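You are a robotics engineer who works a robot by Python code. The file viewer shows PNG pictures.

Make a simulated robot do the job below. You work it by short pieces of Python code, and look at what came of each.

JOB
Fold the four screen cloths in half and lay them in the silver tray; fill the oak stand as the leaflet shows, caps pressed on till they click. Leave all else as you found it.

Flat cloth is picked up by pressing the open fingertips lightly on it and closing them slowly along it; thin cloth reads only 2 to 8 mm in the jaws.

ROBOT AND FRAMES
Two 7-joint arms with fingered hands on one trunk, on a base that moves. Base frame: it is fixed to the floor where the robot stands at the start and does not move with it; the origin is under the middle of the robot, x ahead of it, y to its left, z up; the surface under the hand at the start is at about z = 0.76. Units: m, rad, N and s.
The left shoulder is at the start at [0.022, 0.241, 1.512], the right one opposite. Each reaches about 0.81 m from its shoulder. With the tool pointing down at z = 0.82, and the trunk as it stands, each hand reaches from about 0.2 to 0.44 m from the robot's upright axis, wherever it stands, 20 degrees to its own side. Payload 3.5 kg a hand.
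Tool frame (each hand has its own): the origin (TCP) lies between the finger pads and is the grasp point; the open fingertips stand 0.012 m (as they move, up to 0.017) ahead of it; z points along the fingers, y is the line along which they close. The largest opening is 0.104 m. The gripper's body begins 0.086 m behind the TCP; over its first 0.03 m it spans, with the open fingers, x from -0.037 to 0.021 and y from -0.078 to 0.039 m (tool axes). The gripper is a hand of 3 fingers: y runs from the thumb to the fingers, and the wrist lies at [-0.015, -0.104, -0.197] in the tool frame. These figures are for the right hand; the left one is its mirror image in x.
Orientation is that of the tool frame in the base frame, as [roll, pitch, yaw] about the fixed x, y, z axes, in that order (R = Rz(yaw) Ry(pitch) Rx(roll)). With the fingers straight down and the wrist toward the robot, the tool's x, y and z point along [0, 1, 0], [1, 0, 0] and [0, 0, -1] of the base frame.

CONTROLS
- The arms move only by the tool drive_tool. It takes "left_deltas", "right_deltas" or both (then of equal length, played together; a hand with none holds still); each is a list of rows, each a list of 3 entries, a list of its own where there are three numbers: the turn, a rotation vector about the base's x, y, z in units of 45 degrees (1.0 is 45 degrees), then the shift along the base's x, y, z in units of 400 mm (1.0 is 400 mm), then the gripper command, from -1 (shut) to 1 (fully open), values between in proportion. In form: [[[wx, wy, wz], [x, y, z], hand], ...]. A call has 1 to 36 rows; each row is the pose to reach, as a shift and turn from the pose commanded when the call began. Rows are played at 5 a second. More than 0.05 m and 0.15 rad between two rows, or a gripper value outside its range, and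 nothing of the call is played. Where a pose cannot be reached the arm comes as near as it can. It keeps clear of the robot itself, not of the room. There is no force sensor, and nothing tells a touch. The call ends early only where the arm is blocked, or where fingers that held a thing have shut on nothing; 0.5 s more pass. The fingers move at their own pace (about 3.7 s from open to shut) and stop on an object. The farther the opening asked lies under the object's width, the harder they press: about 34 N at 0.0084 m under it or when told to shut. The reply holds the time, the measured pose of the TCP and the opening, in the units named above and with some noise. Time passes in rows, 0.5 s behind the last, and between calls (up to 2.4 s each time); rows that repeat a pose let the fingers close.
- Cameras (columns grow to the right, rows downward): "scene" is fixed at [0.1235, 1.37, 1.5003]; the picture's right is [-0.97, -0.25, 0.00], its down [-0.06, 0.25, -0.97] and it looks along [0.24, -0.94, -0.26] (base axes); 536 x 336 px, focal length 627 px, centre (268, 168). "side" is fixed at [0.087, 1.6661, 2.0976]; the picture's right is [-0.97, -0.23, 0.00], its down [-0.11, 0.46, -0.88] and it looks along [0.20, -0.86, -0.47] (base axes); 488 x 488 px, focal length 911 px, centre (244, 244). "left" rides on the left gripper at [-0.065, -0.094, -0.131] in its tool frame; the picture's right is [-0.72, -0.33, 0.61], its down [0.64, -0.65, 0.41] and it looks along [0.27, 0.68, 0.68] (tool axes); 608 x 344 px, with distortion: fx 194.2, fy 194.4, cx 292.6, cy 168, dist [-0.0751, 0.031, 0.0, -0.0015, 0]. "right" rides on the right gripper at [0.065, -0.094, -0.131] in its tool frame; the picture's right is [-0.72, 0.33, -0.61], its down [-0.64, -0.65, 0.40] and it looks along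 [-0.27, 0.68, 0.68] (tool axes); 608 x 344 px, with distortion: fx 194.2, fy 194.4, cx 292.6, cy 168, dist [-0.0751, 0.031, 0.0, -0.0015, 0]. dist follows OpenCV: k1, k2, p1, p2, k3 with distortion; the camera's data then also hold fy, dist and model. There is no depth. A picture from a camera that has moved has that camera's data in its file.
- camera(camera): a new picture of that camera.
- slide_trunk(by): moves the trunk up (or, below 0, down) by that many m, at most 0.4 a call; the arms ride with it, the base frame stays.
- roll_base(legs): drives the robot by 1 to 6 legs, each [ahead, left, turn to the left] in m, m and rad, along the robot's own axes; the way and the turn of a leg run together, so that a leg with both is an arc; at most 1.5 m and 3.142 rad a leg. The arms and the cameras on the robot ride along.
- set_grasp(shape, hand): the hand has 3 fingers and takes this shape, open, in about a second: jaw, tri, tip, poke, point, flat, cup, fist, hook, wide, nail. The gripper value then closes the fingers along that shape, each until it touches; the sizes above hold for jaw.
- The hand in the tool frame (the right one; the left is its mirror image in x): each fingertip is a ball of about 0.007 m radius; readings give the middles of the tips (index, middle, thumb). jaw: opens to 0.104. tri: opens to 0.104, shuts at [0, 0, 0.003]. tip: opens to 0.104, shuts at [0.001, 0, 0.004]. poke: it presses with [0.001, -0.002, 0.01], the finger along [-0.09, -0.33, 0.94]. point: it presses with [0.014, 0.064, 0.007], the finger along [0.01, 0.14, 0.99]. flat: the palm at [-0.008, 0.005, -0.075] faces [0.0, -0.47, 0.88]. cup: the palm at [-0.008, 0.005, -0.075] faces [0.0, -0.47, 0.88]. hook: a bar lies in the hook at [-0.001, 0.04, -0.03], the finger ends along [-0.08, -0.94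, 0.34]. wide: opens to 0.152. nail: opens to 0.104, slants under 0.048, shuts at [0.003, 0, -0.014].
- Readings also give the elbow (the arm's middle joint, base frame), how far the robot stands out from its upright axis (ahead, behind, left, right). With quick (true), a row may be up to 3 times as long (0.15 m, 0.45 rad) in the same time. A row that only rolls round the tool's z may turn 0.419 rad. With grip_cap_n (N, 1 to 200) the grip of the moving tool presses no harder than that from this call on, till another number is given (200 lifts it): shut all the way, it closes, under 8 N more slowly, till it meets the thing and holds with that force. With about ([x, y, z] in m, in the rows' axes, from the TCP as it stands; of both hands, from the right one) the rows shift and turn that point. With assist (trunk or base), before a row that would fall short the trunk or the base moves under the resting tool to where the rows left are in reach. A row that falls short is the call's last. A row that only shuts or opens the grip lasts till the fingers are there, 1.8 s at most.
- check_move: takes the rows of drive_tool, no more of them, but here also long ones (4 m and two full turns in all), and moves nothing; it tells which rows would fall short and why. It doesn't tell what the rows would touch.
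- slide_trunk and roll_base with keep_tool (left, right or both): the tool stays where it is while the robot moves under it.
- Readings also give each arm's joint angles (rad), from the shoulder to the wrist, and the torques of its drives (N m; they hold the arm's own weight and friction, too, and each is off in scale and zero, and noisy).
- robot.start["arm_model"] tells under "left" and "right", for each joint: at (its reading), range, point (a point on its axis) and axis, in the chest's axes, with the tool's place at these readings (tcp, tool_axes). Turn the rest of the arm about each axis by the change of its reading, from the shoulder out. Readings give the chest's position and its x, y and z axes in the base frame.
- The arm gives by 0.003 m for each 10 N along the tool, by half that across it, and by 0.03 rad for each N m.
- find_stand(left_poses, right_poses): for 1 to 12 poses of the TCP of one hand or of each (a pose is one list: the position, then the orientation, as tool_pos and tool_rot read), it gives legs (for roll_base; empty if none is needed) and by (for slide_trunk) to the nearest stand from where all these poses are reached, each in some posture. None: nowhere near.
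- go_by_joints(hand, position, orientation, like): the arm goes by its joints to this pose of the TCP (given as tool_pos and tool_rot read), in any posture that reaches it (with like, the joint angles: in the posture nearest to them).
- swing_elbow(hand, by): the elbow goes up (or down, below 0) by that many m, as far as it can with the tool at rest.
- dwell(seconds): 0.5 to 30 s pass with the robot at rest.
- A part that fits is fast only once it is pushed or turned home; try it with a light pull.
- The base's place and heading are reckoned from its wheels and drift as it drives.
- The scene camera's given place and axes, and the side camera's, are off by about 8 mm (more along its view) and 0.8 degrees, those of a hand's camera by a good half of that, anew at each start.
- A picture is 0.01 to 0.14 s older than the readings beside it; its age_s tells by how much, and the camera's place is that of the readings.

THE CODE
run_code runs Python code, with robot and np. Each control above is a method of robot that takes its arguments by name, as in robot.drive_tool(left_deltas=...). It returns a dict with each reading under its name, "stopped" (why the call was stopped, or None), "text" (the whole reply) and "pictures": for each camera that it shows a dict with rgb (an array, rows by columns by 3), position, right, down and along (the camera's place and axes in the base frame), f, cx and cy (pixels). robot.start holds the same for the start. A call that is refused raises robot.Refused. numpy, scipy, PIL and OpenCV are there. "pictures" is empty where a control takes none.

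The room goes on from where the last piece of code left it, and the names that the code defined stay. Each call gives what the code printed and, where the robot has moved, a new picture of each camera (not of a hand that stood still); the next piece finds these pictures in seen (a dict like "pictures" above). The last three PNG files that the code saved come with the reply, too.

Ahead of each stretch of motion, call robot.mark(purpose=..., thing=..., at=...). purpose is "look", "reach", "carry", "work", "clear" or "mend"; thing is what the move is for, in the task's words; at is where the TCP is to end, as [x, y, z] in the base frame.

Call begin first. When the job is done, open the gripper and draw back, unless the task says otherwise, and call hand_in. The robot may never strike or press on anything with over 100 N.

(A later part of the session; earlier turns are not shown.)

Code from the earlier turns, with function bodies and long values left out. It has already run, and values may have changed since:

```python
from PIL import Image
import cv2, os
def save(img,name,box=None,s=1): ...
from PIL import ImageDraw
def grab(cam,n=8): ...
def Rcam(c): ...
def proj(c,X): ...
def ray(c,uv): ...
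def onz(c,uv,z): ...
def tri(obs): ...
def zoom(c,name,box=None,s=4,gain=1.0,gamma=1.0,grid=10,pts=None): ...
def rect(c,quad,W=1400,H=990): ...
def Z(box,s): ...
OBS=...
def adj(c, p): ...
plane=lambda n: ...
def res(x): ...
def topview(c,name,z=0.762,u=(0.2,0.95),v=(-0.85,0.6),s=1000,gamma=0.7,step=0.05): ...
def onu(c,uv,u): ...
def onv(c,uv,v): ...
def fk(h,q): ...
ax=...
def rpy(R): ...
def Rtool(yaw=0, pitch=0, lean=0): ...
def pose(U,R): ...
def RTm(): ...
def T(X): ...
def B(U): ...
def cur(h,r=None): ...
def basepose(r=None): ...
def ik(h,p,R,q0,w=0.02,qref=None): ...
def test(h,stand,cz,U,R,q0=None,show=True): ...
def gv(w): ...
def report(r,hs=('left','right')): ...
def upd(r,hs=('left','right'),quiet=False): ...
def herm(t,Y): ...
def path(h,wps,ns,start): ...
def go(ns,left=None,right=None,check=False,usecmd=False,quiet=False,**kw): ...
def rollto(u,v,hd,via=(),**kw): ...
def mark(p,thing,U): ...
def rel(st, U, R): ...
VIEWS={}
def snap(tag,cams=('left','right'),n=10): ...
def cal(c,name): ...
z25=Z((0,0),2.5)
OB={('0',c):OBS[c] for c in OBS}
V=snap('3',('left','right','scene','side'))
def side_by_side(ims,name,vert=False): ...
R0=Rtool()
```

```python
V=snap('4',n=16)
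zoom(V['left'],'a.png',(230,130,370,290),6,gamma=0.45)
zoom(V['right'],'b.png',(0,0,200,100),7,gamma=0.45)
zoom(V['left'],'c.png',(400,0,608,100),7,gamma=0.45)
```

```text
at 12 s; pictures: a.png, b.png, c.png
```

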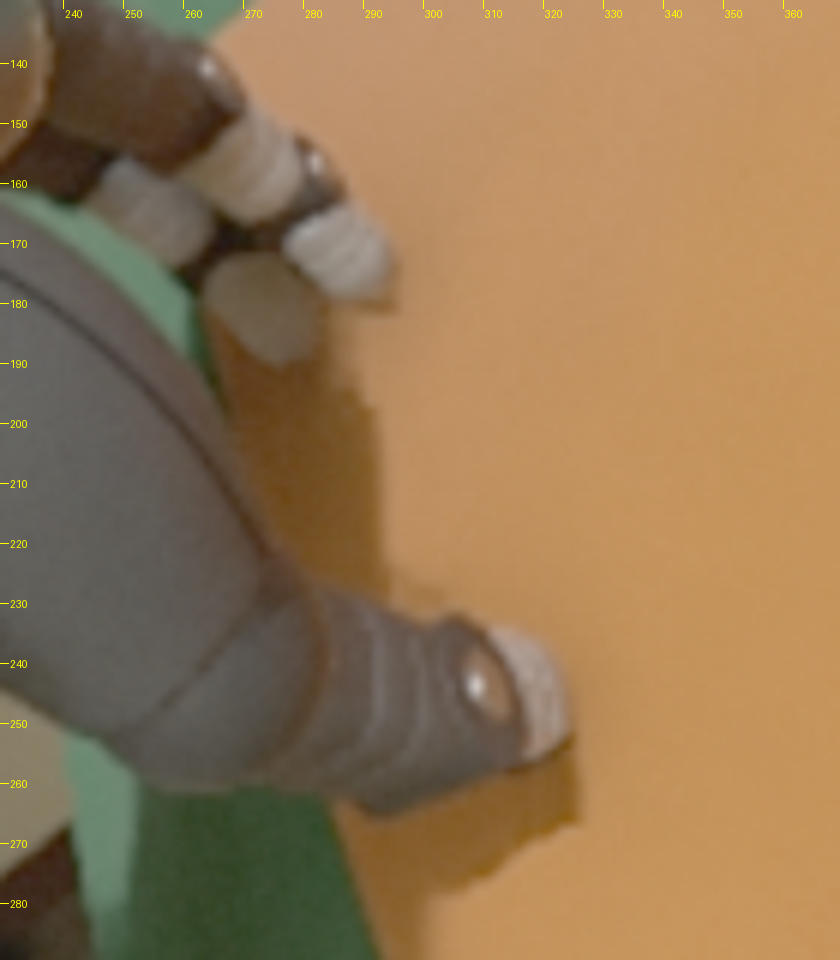

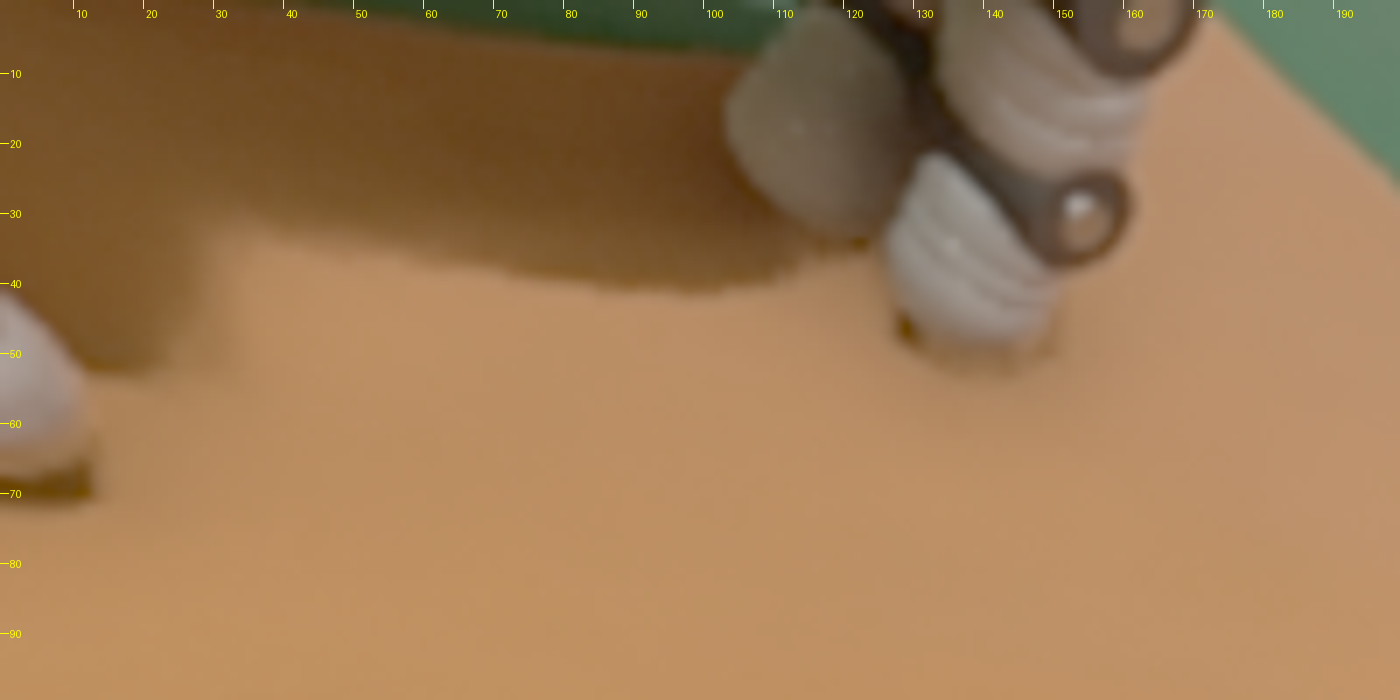

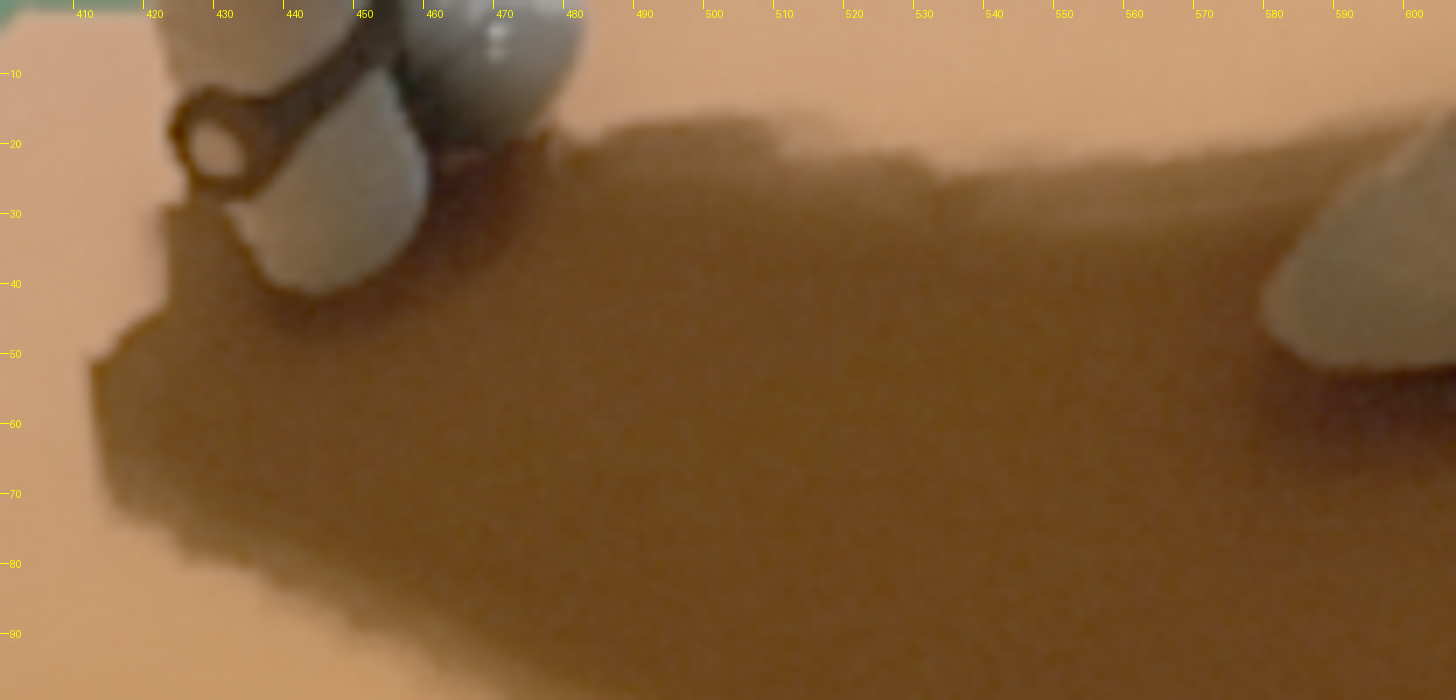

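```python
mark('work','orange screen cloth',[0.468,0.322,0.7685])
go([2],left=[([0.468,0.415,0.7685],R0,None)],right=[([0.468,0.229,0.7685],R0,None)])
```

```text
t 13.1 stopped stopped in row 2 (left hand): the held thing left the tool; the commanded pose is now the measured one base [ 0.042  0.247 -0.118] chest z 1.2318 out [0.5, 0.24, 0.4, 0.31]
  left [0.4691 0.4139 0.7724] z-axis [ 0.006 -0.    -1.   ] y-axis [ 1.    -0.003  0.006] w 0.0648 elbow [0.127 0.576 0.942] q [ 0.12  0.35 -0.5   1.94 -0.04 -1.22  0.61] 
     tips [[-0.0054, 0.0375, 0.0036], [0.0108, 0.0382, 0.0039], [0.0001, -0.0426, 0.0032]] tau [6.43, 1.15, 3.17, 4.67, -0.49, 0.42, 0.0]
  right [0.4683 0.2288 0.7723] z-axis [ 0.009 -0.004 -1.   ] y-axis [ 1.    -0.001  0.009] w 0.0601 elbow [0.179 0.006 0.938] q [ 0.32  0.06 -0.85  1.69 -0.3  -1.36  0.87] 
     tips [[0.007, 0.0381, 0.0037], [-0.011, 0.0365, 0.0041], [-0.0004, -0.0391, 0.0032]] tau [7.76, -3.52, 1.29, 5.19, -0.09, 0.47, 0.05]
at 13 s; pictures: scene, side
```

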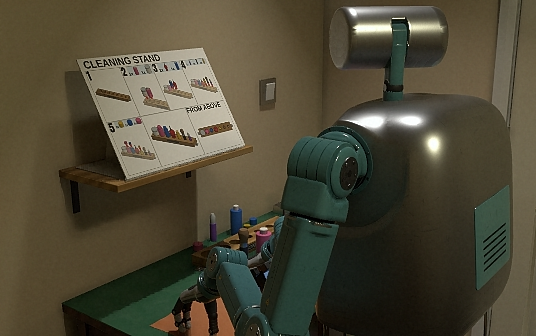

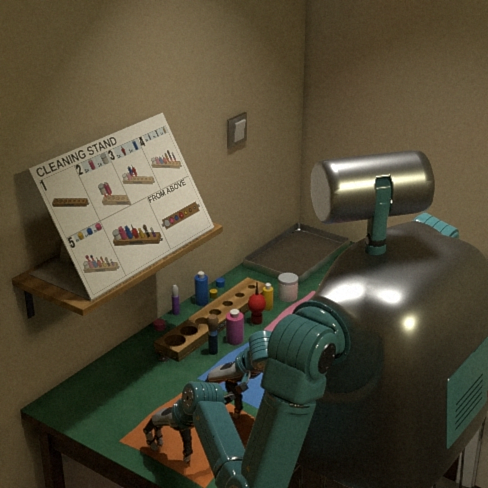

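```python
r=go([2,12,2],left=[([0.4685,0.414,0.770],R0,0.055),(None,None,0.0),(None,None,0.0)],right=[([0.4685,0.229,0.770],R0,0.055),(None,None,0.0),(None,None,0.0)])
print(r['text'])
V=snap('5')
zoom(V['left'],'a.png',(200,0,608,344),3,gamma=0.45,grid=20)
zoom(V['right'],'b.png',(0,0,400,344),3,gamma=0.45,grid=20)
```

```text
t 20.3 stopped None base [ 0.042  0.247 -0.118] chest z 1.2321 out [0.48, 0.24, 0.4, 0.31]
  left [0.4697 0.4144 0.7715] z-axis [-0.002  0.    -1.   ] y-axis [ 1.    -0.001 -0.002] w 0.0031 elbow [0.129 0.575 0.943] q [ 0.12  0.35 -0.5   1.93 -0.04 -1.22  0.61] 
     tips [[-0.007, 0.0091, 0.0027], [0.0101, 0.0056, 0.0021], [-0.0024, 0.0009, -0.0007]] tau [3.9, 1.62, 1.93, 3.38, 0.11, -0.22, -0.12]
  right [0.4687 0.2311 0.7728] z-axis [-0.006  0.002 -1.   ] y-axis [ 1.    -0.001 -0.006] w 0.0031 elbow [0.181 0.008 0.939] q [ 0.32  0.06 -0.84  1.68 -0.28 -1.36  0.87] 
     tips [[0.0053, 0.0046, 0.0023], [-0.0121, 0.0068, 0.0026], [-0.0005, -0.003, 0.0008]] tau [5.64, -0.94, 1.63, 2.98, -0.4, -0.15, -0.1]
time_s: 20.3
left_tool_pos: [0.5944, 0.1976, 0.7715]
left_tool_rot: [-3.14, 0.0, 1.168]
left_gripper_width: 0.0031
left_shape: jaw
left_fingertips: [[-0.007, 0.0091, 0.0027], [0.0101, 0.0056, 0.0021], [-0.0024, 0.0009, -0.0007]]
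left_joint angles: [0.124, 0.353, -0.496, 1.93, -0.037, -1.223, 0.611]
left_joint torques: [3.9, 1.62, 1.93, 3.38, 0.11, -0.22, -0.12]
left_elbow: [0.344, 0.479, 0.9431]
right_tool_pos: [0.5217, 0.0293, 0.7728]
right_tool_rot: [-3.136, -0.002, 1.168]
right_gripper_width: 0.0031
right_shape: jaw
right_fingertips: [[0.0053, 0.0046, 0.0023], [-0.0121, 0.0068, 0.0026], [-0.0005, -0.003, 0.0008]]
right_joint angles: [0.325, 0.056, -0.843, 1.684, -0.279, -1.36, 0.867]
right_joint torques: [5.64, -0.94, 1.63, 2.98, -0.4, -0.15, -0.1]
right_elbow: [0.17, -0.064, 0.939]
left joints allow a turn about the tool's z of: [3.84, -0.873]
right joints allow a turn about the tool's z of: [0.349, -2.793]
trunk travel left (down, up): [-0.326, 0.428]
robot x, y, heading: [0.1352, 0.2105, -0.404]
stands out: [0.48, 0.24, 0.4, 0.31]
chest position: [0.1665, 0.1941, 1.2321]
chest axes: [[0.914, -0.3914, -0.1066], [0.3937, 0.9192, 0.0], [0.098, -0.042, 0.9943]]
at 20 s; pictures: scene, right, left, side, a.png, b.png
```

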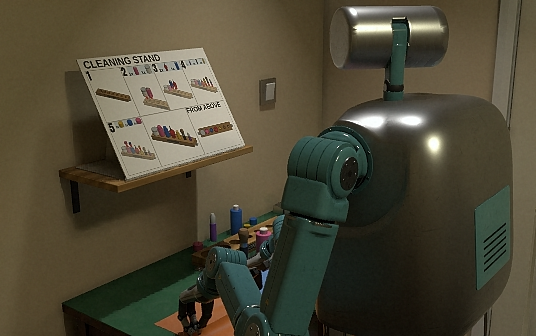

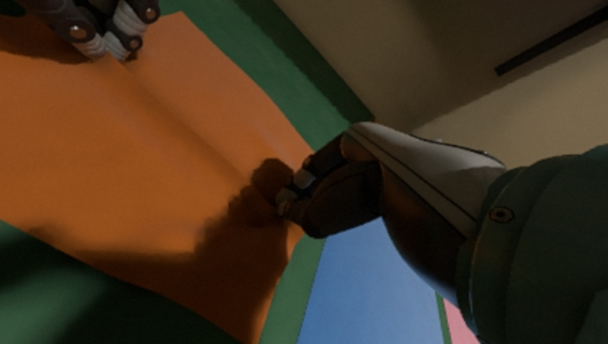

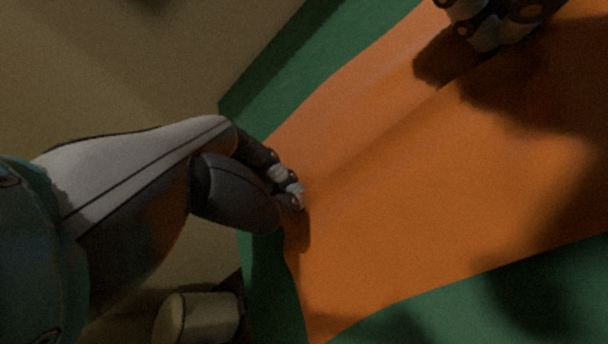

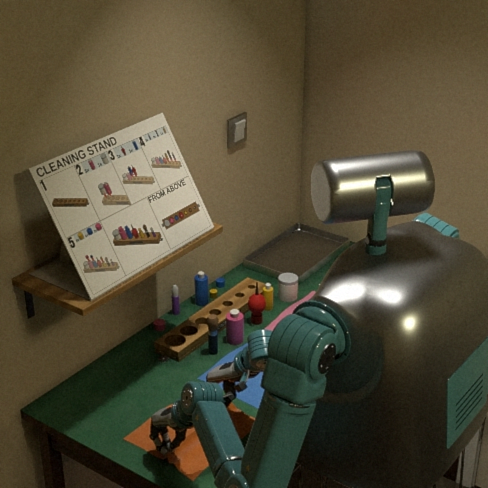

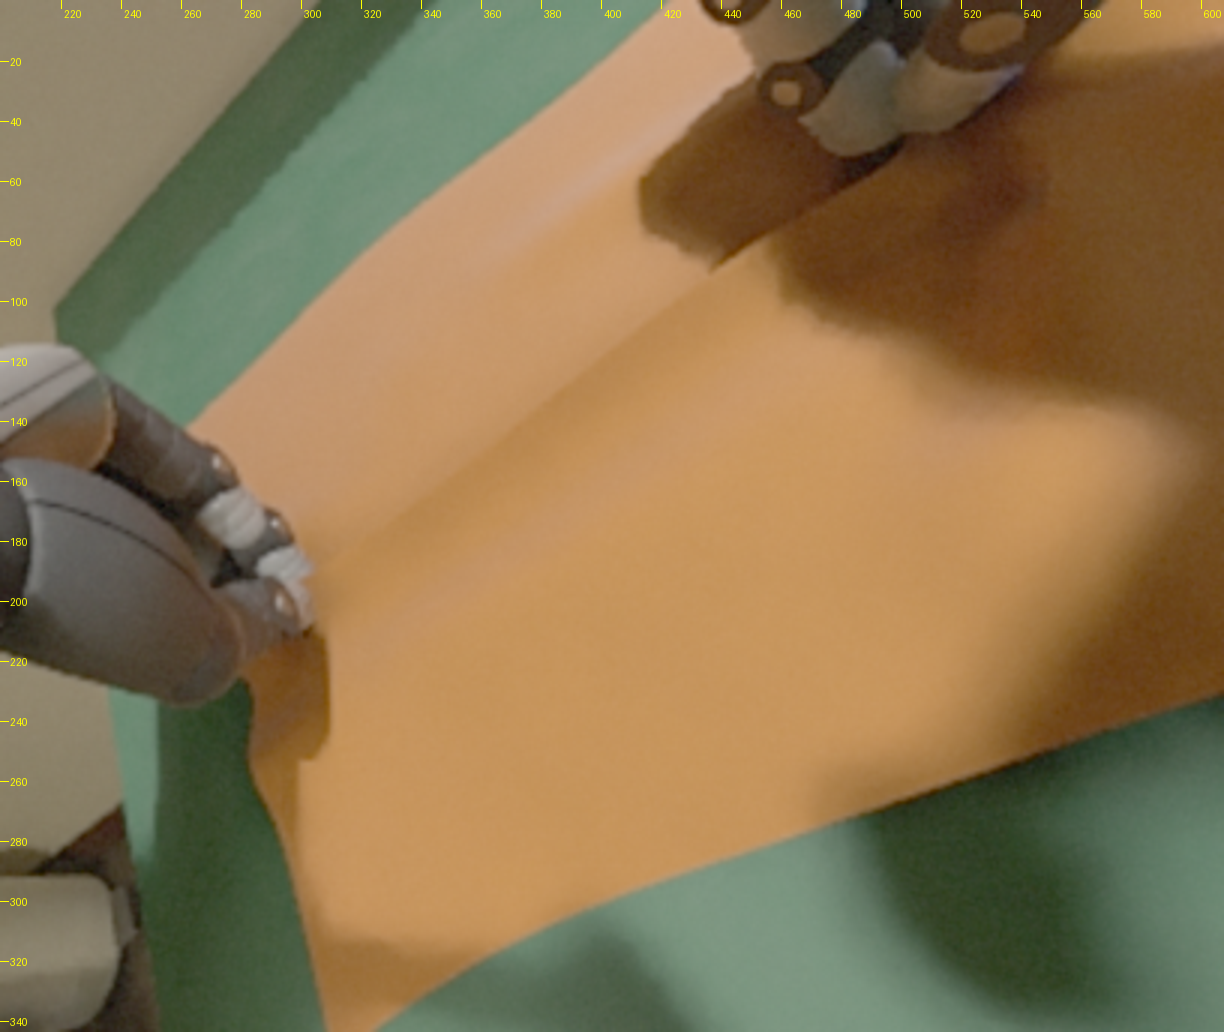

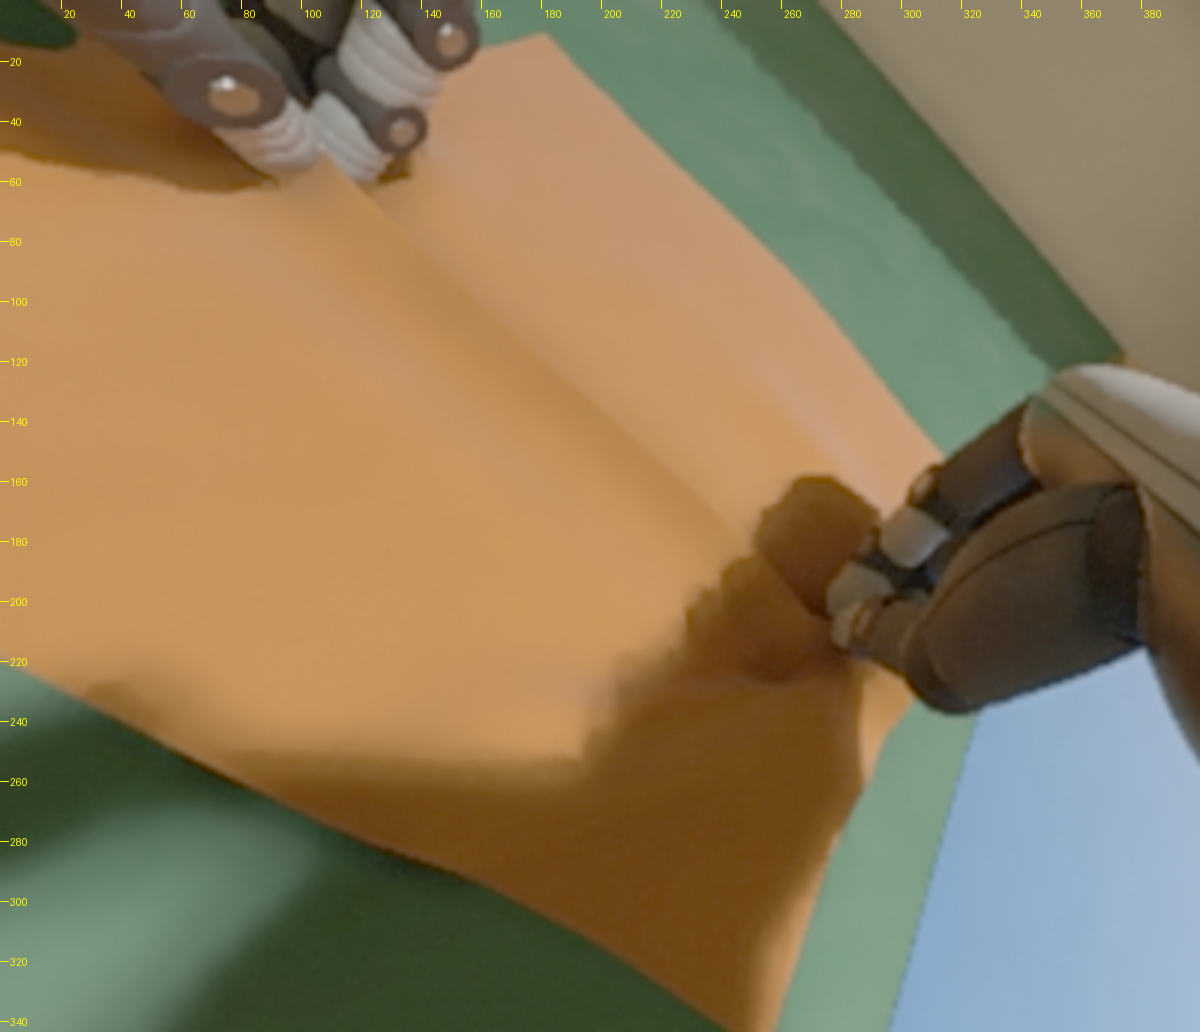

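```python
side_by_side([topview(cal(V[h],h),None,u=(0.28,0.68),v=(0.12,0.52),s=1800,gamma=0.5) for h in ('left','right')],'a.png')
mark('work','orange screen cloth',[0.47,0.322,0.915])
r=go([3,7],left=[([0.4695,0.414,0.79],R0,0.0),([0.4695,0.414,0.915],R0,0.0)],right=[([0.4695,0.231,0.79],R0,0.0),([0.4695,0.231,0.915],R0,0.0)])
V=snap('6',('left','right','side','scene'))
zoom(V['side'],'b.png',(100,330,300,488),6,gamma=0.6)
```

```text
t 22.8 stopped None base [ 0.042  0.247 -0.118] chest z 1.2325 out [0.48, 0.24, 0.4, 0.3]
  left [0.4688 0.414  0.9125] z-axis [-0.004  0.002 -1.   ] y-axis [ 1.    -0.003 -0.004] w 0.0022 elbow [0.182 0.571 0.952] q [ 0.31  0.33 -0.42  2.27  0.09 -1.74  0.54] 
     tips [[-0.0074, 0.0086, 0.0039], [0.0101, 0.0056, 0.0021], [-0.0023, 0.0001, 0.0]] tau [9.02, 0.9, 3.02, 4.4, -0.33, 0.46, 0.01]
  right [0.4698 0.2292 0.9118] z-axis [ 0.006  0.    -1.   ] y-axis [1.    0.    0.006] w 0.0022 elbow [0.221 0.03  0.955] q [ 0.46 -0.02 -0.78  2.   -0.23 -1.8   0.7 ] 
     tips [[0.0068, 0.0058, 0.0058], [-0.0122, 0.0055, 0.0039], [-0.001, -0.0092, 0.0014]] tau [9.24, -4.18, 1.34, 4.71, -0.33, 0.51, 0.1]
at 25 s; pictures: scene, right, left, side, a.png, b.png
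```

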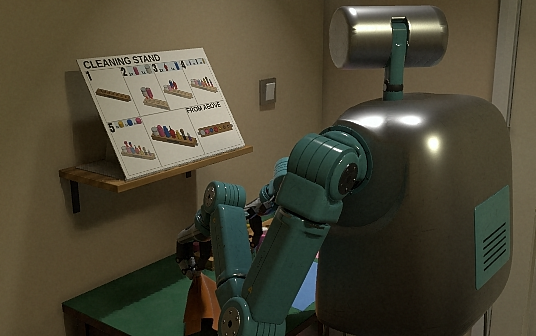

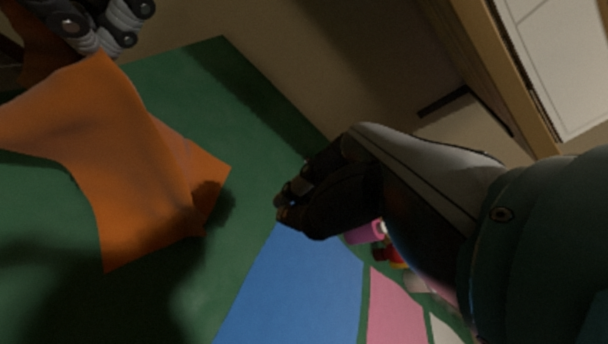

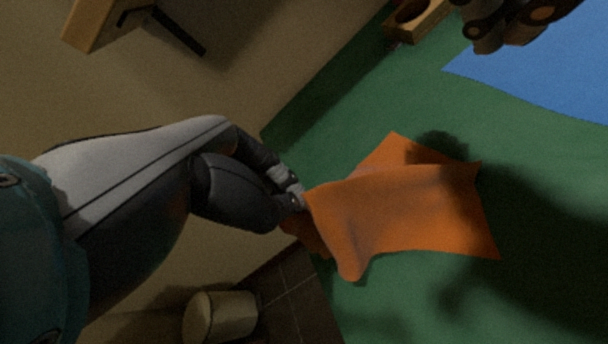

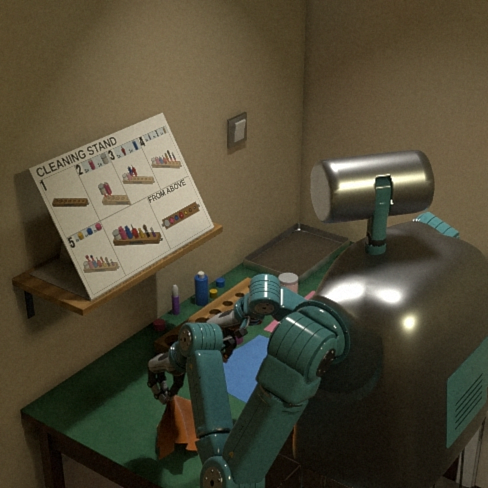

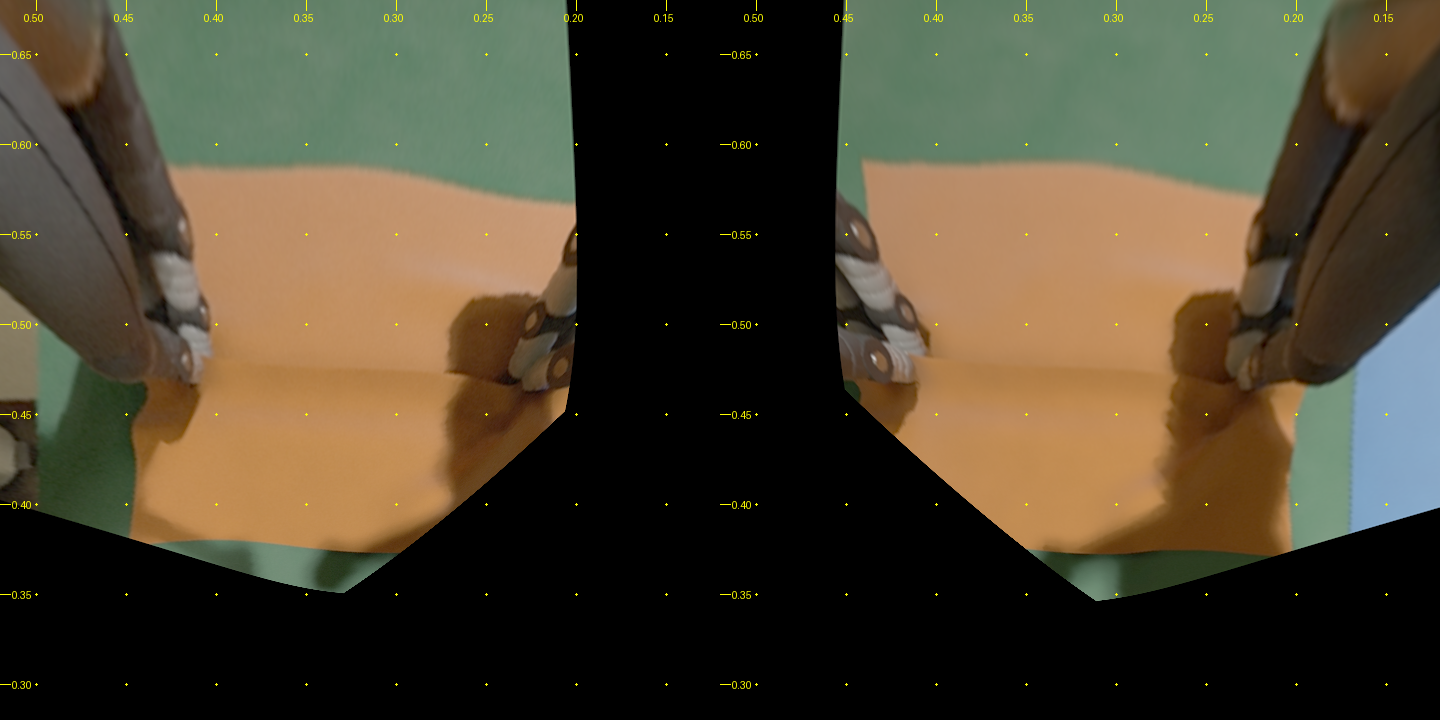

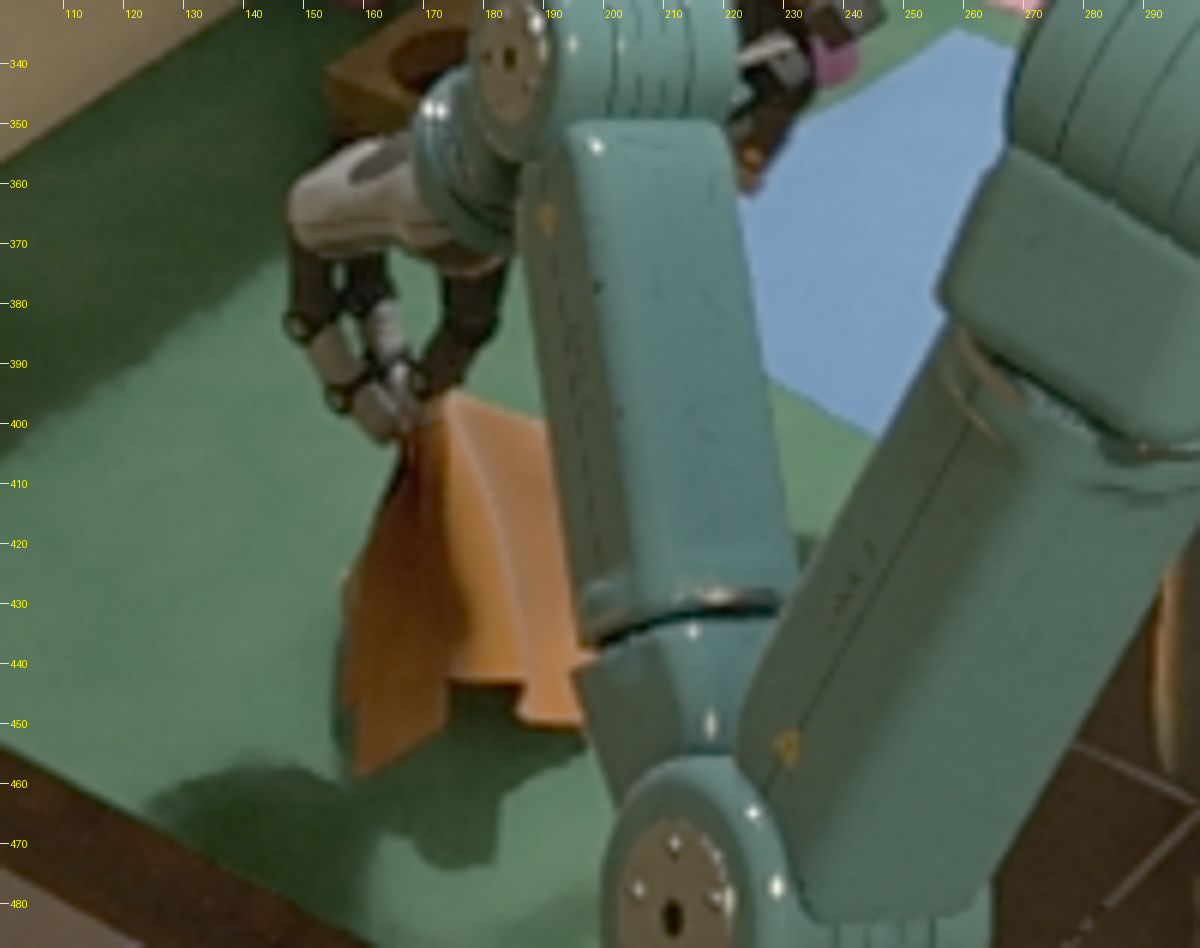

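```python
zoom(V['left'],'a.png',(260,100,520,300),5,gamma=0.45)
zoom(V['right'],'b.png',(0,0,320,290),4,gamma=0.45)
cl=cal(V['left'],'left'); cr=cal(V['right'],'right')
for n,a,b in [('farR',(392,130),(230,168)),('creaseR',(482,161),(205,235)),('nearR',(501,260),(104,272)),('apex',(305,191),(101,51))]:
    X,r=tri([(cl,a),(cr,b)]); print(n,T(X).round(4),r)
```

```text
farR [0.5598 0.2813 0.7711] [array([0.6, 0.6]), array([ 0.5, -0.6])]
creaseR [0.4472 0.2542 0.7883] [array([0., 0.]), array([ 0., -0.])]
nearR [0.3737 0.311  0.7687] [array([-0.3, -0.3]), array([-0.3,  0.2])]
apex [0.4619 0.393  0.926 ] [array([0., 0.]), array([ 0., -0.])]
at 25 s; pictures: a.png, b.png
```

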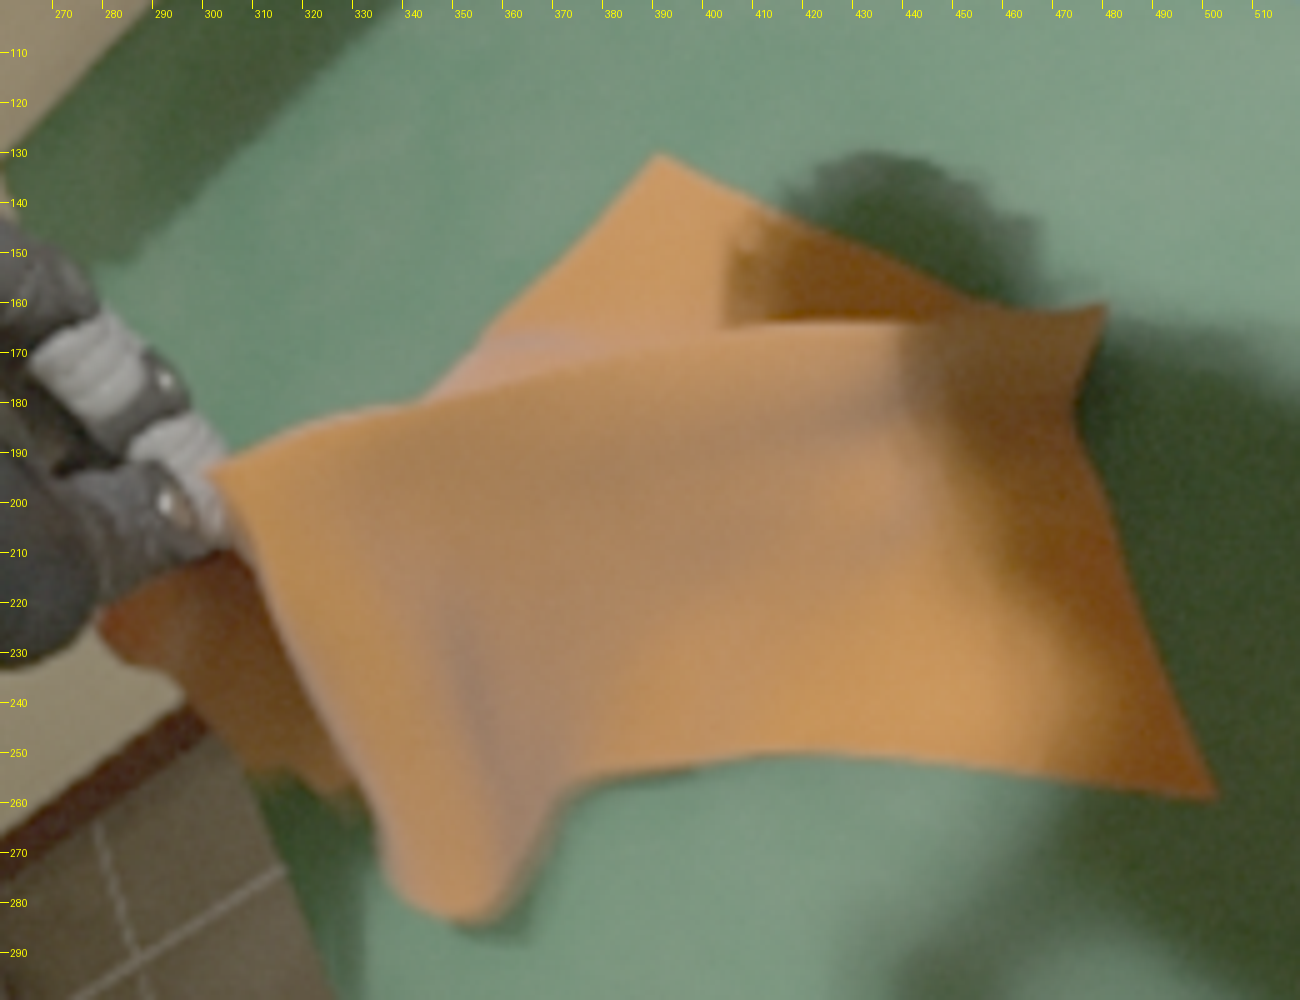

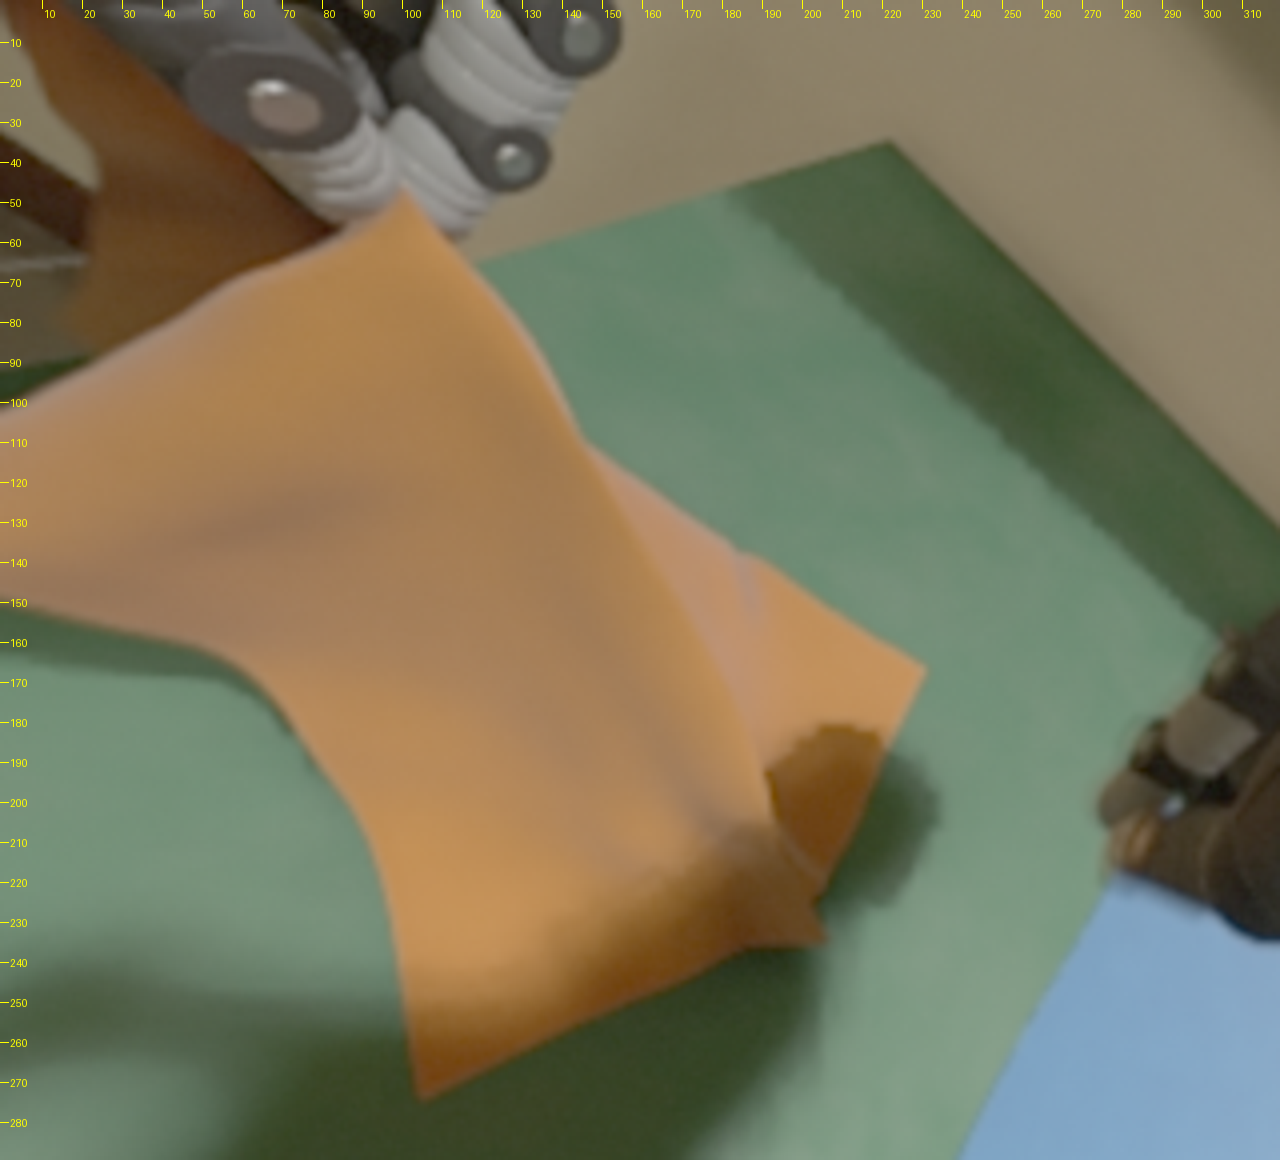

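```python
zl=Z((260,100),5); zr=Z((0,0),4)
for n,a,b in [('farR',(660,152),(927,669)),('creaseR',(1110,302),(829,941)),('kinkN',(1073,418),(745,949)),('nearR',(1218,799),(420,1102)),('apex',(207,467),(405,187))]:
    X,r=tri([(cl,zl(*a)),(cr,zr(*b))]); print(n,T(X).round(4),r)
def edge_profile(c,u0,u1,v0,v1,axis,z=0.762,s=4000):
    us=np.arange(u0,u1,1/s); vs=np.arange(v0,v1,1/s); UU,VV=np.meshgrid(us,vs,indexing='ij')
    uv=proj(c,B(np.stack([UU.ravel(),VV.ravel(),np.full(UU.size,z)],1))).astype(np.float32)
    img=cv2.remap(c['f32'],uv[:,0].reshape(UU.shape),uv[:,1].reshape(UU.shape),cv2.INTER_CUBIC)
    g=img[...,0]
    if axis==1: g=g.T; a,b=vs,us
    else: a,b=us,vs
    lo=g[:8].mean(0); hi=g[-8:].mean(0); f=np.clip((g-lo)/(hi-lo),0,1)
    return b,a[-1]-f.sum(0)/s
import matplotlib; matplotlib.use('Agg'); import matplotlib.pyplot as plt
fig,ax=plt.subplots(3,1,figsize=(14,10))
for tag,h in (('4','left'),('4','right'),('3','left'),('3','right')):
    b,e=edge_profile(cal(VIEWS[tag][h],h),0.583,0.61,0.205,0.44,0); ax[0].plot(b,e,label=tag+h)
    from scipy.ndimage import gaussian_filter1d as gf
    ax[1].plot(b,gf(e,10,order=1)*4000)
ax[0].legend(); ax[0].set_ylim(0.588,0.604); ax[1].set_ylim(-0.2,0.2); ax[1].grid()
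b,e=edge_profile(cal(VIEWS['3']['right'],'right'),0.35,0.585,0.183,0.212,1); ax[2].plot(b,e)
plt.savefig('a.png')
```

```text
farR [0.5639 0.2808 0.7681] [array([0.1, 0.1]), array([ 0. , -0.1])]
creaseR [0.4497 0.2519 0.7841] [array([-0.1, -0. ]), array([-0.,  0.])]
kinkN [0.4393 0.2694 0.7648] [array([0.1, 0. ]), array([ 0., -0.])]
nearR [0.3727 0.3088 0.7652] [array([0.7, 0.6]), array([ 0.6, -0.6])]
apex [0.4663 0.3982 0.9228] [array([-0.5, -0.6]), array([-0.7,  0.7])]
Traceback (most recent call last):
  File "code21", line 14, in <module>
    import matplotlib; matplotlib.use('Agg'); import matplotlib.pyplot as plt
    ^^^^^^^^^^^^^^^^^
ModuleNotFoundError: No module named 'matplotlib'
at 25 s; pictures: none, as the robot has not moved
```

```python
from scipy.ndimage import gaussian_filter1d as gf
def plot(curves,xl,yl,size=(1400,400),xs=0.01):
    im=Image.new('RGB',size,'white'); d=ImageDraw.Draw(im); cols=['red','green','blue','black','orange','purple']
    fx=lambda x:(x-xl[0])/(xl[1]-xl[0])*size[0]; fy=lambda y:(yl[1]-y)/(yl[1]-yl[0])*size[1]
    for x in np.arange(np.ceil(xl[0]/xs)*xs,xl[1],xs): d.line([fx(x),0,fx(x),size[1]],fill=(220,220,220)); d.text((fx(x)+2,2),'%.3f'%x,fill='black')
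    for i,(x,y) in enumerate(curves): d.line(list(zip(fx(np.array(x)),np.clip(fy(np.nan_to_num(np.array(y))),-10,size[1]+10))),fill=cols[i%6])
    return im
cs=[edge_profile(cal(VIEWS[t][h],h),0.583,0.61,0.205,0.44,0) for t,h in (('4','left'),('4','right'),('3','left'),('3','right'))]
c2=[edge_profile(cal(VIEWS[t][h],h),0.36,0.585,0.183,0.212,1) for t,h in (('3','right'),('3','left'))]
side_by_side([plot(cs,(0.2,0.45),(0.589,0.603)),plot([(b,gf(e,12,order=1)*4000) for b,e in cs],(0.2,0.45),(-0.2,0.2)),plot(c2,(0.345,0.595),(0.192,0.205))],'a.png',vert=True)
```

```text
code21:12: RuntimeWarning: invalid value encountered in divide
  lo=g[:8].mean(0); hi=g[-8:].mean(0); f=np.clip((g-lo)/(hi-lo),0,1)
at 25 s; pictures: a.png
```

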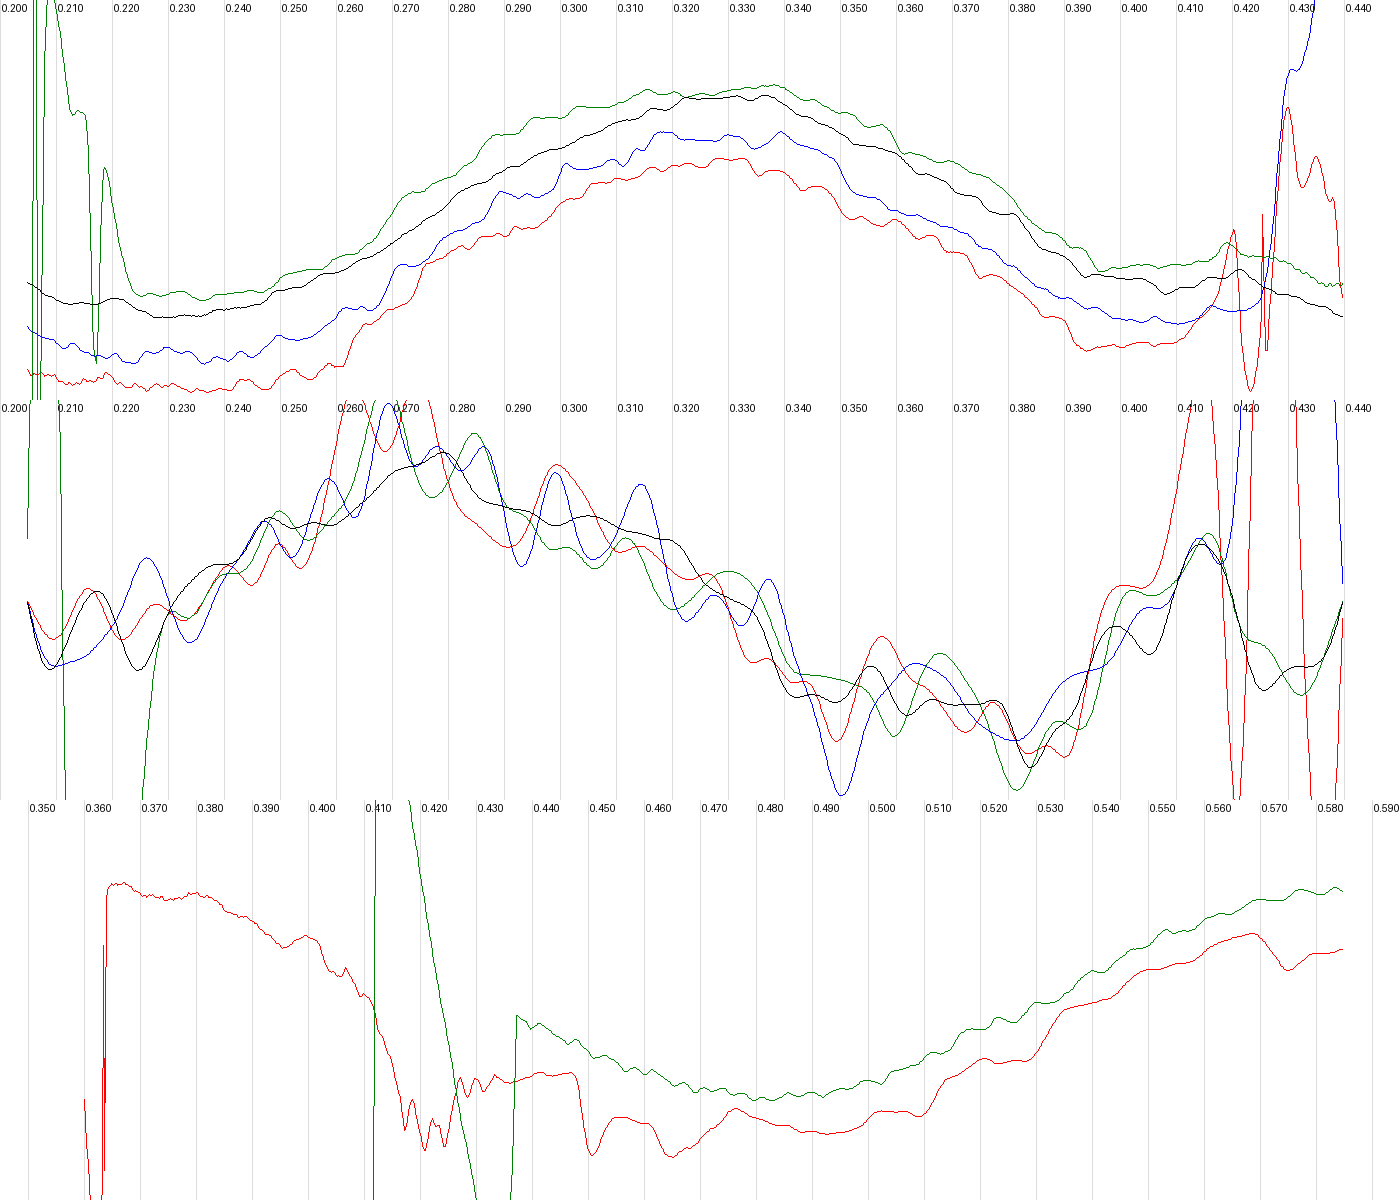

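```python
sl=np.array([(207,467),(320,420),(420,400),(560,360),(700,335),(850,322),(1000,312),(1060,312),(1110,302)],float)
sr=np.array([(405,187),(470,265),(530,330),(580,430),(650,560),(720,690),(760,770),(775,830),(800,890),(829,941)],float)
dens=np.vstack([np.linspace(sr[i],sr[i+1],30) for i in range(len(sr)-1)])
for a in sl:
    best=min(((np.linalg.norm(tri([(cl,zl(*a)),(cr,zr(*b))])[1]),i) for i,b in enumerate(dens)))
    print(a,T(tri([(cl,zl(*a)),(cr,zr(*dens[best[1]]))])[0]).round(4),best[0])
```

```text
[207. 467.] [0.4731 0.4023 0.9129] 0.0
[320. 420.] [0.4773 0.3851 0.8967] 0.2
[420. 400.] [0.472  0.3694 0.8896] 0.2
[560. 360.] [0.4623 0.3467 0.8871] 0.2
[700. 335.] [0.4609 0.3253 0.8657] 0.0
[850. 322.] [0.4612 0.2989 0.8295] 0.2
[1000.  312.] [0.4504 0.2764 0.8157] 0.0
[1060.  312.] [0.4524 0.2605 0.7879] 0.0
[1110.  302.] [0.4497 0.2519 0.7841] 0.1
at 25 s; pictures: none, as the robot has not moved
```

```python
mark('mend','orange screen cloth',[0.454,0.274,0.786])
r=go([7,4],right=[([0.454,0.262,0.84],R0,0.05),([0.454,0.274,0.786],R0,0.05)])
V=snap('7')
zoom(V['left'],'a.png',(300,60,560,300),4.5,gamma=0.45)
zoom(V['right'],'b.png',(100,60,400,344),4,gamma=0.45)
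```

```text
t 27.4 stopped None base [ 0.042  0.247 -0.118] chest z 1.2321 out [0.48, 0.24, 0.39, 0.3]
  right [0.4543 0.2744 0.7856] z-axis [-0.002 -0.007 -1.   ] y-axis [ 1.    -0.001 -0.002] w 0.0487 elbow [0.196 0.03  0.945] q [ 0.39 -0.01 -0.97  1.64 -0.31 -1.45  0.97] 
     tips [[0.0069, 0.0322, 0.0041], [-0.0102, 0.0316, 0.0041], [-0.0001, -0.0324, 0.0025]] tau [7.77, -4.38, 1.74, 5.66, -0.37, 0.48, 0.13]
at 28 s; pictures: scene, right, side, a.png, b.png
```

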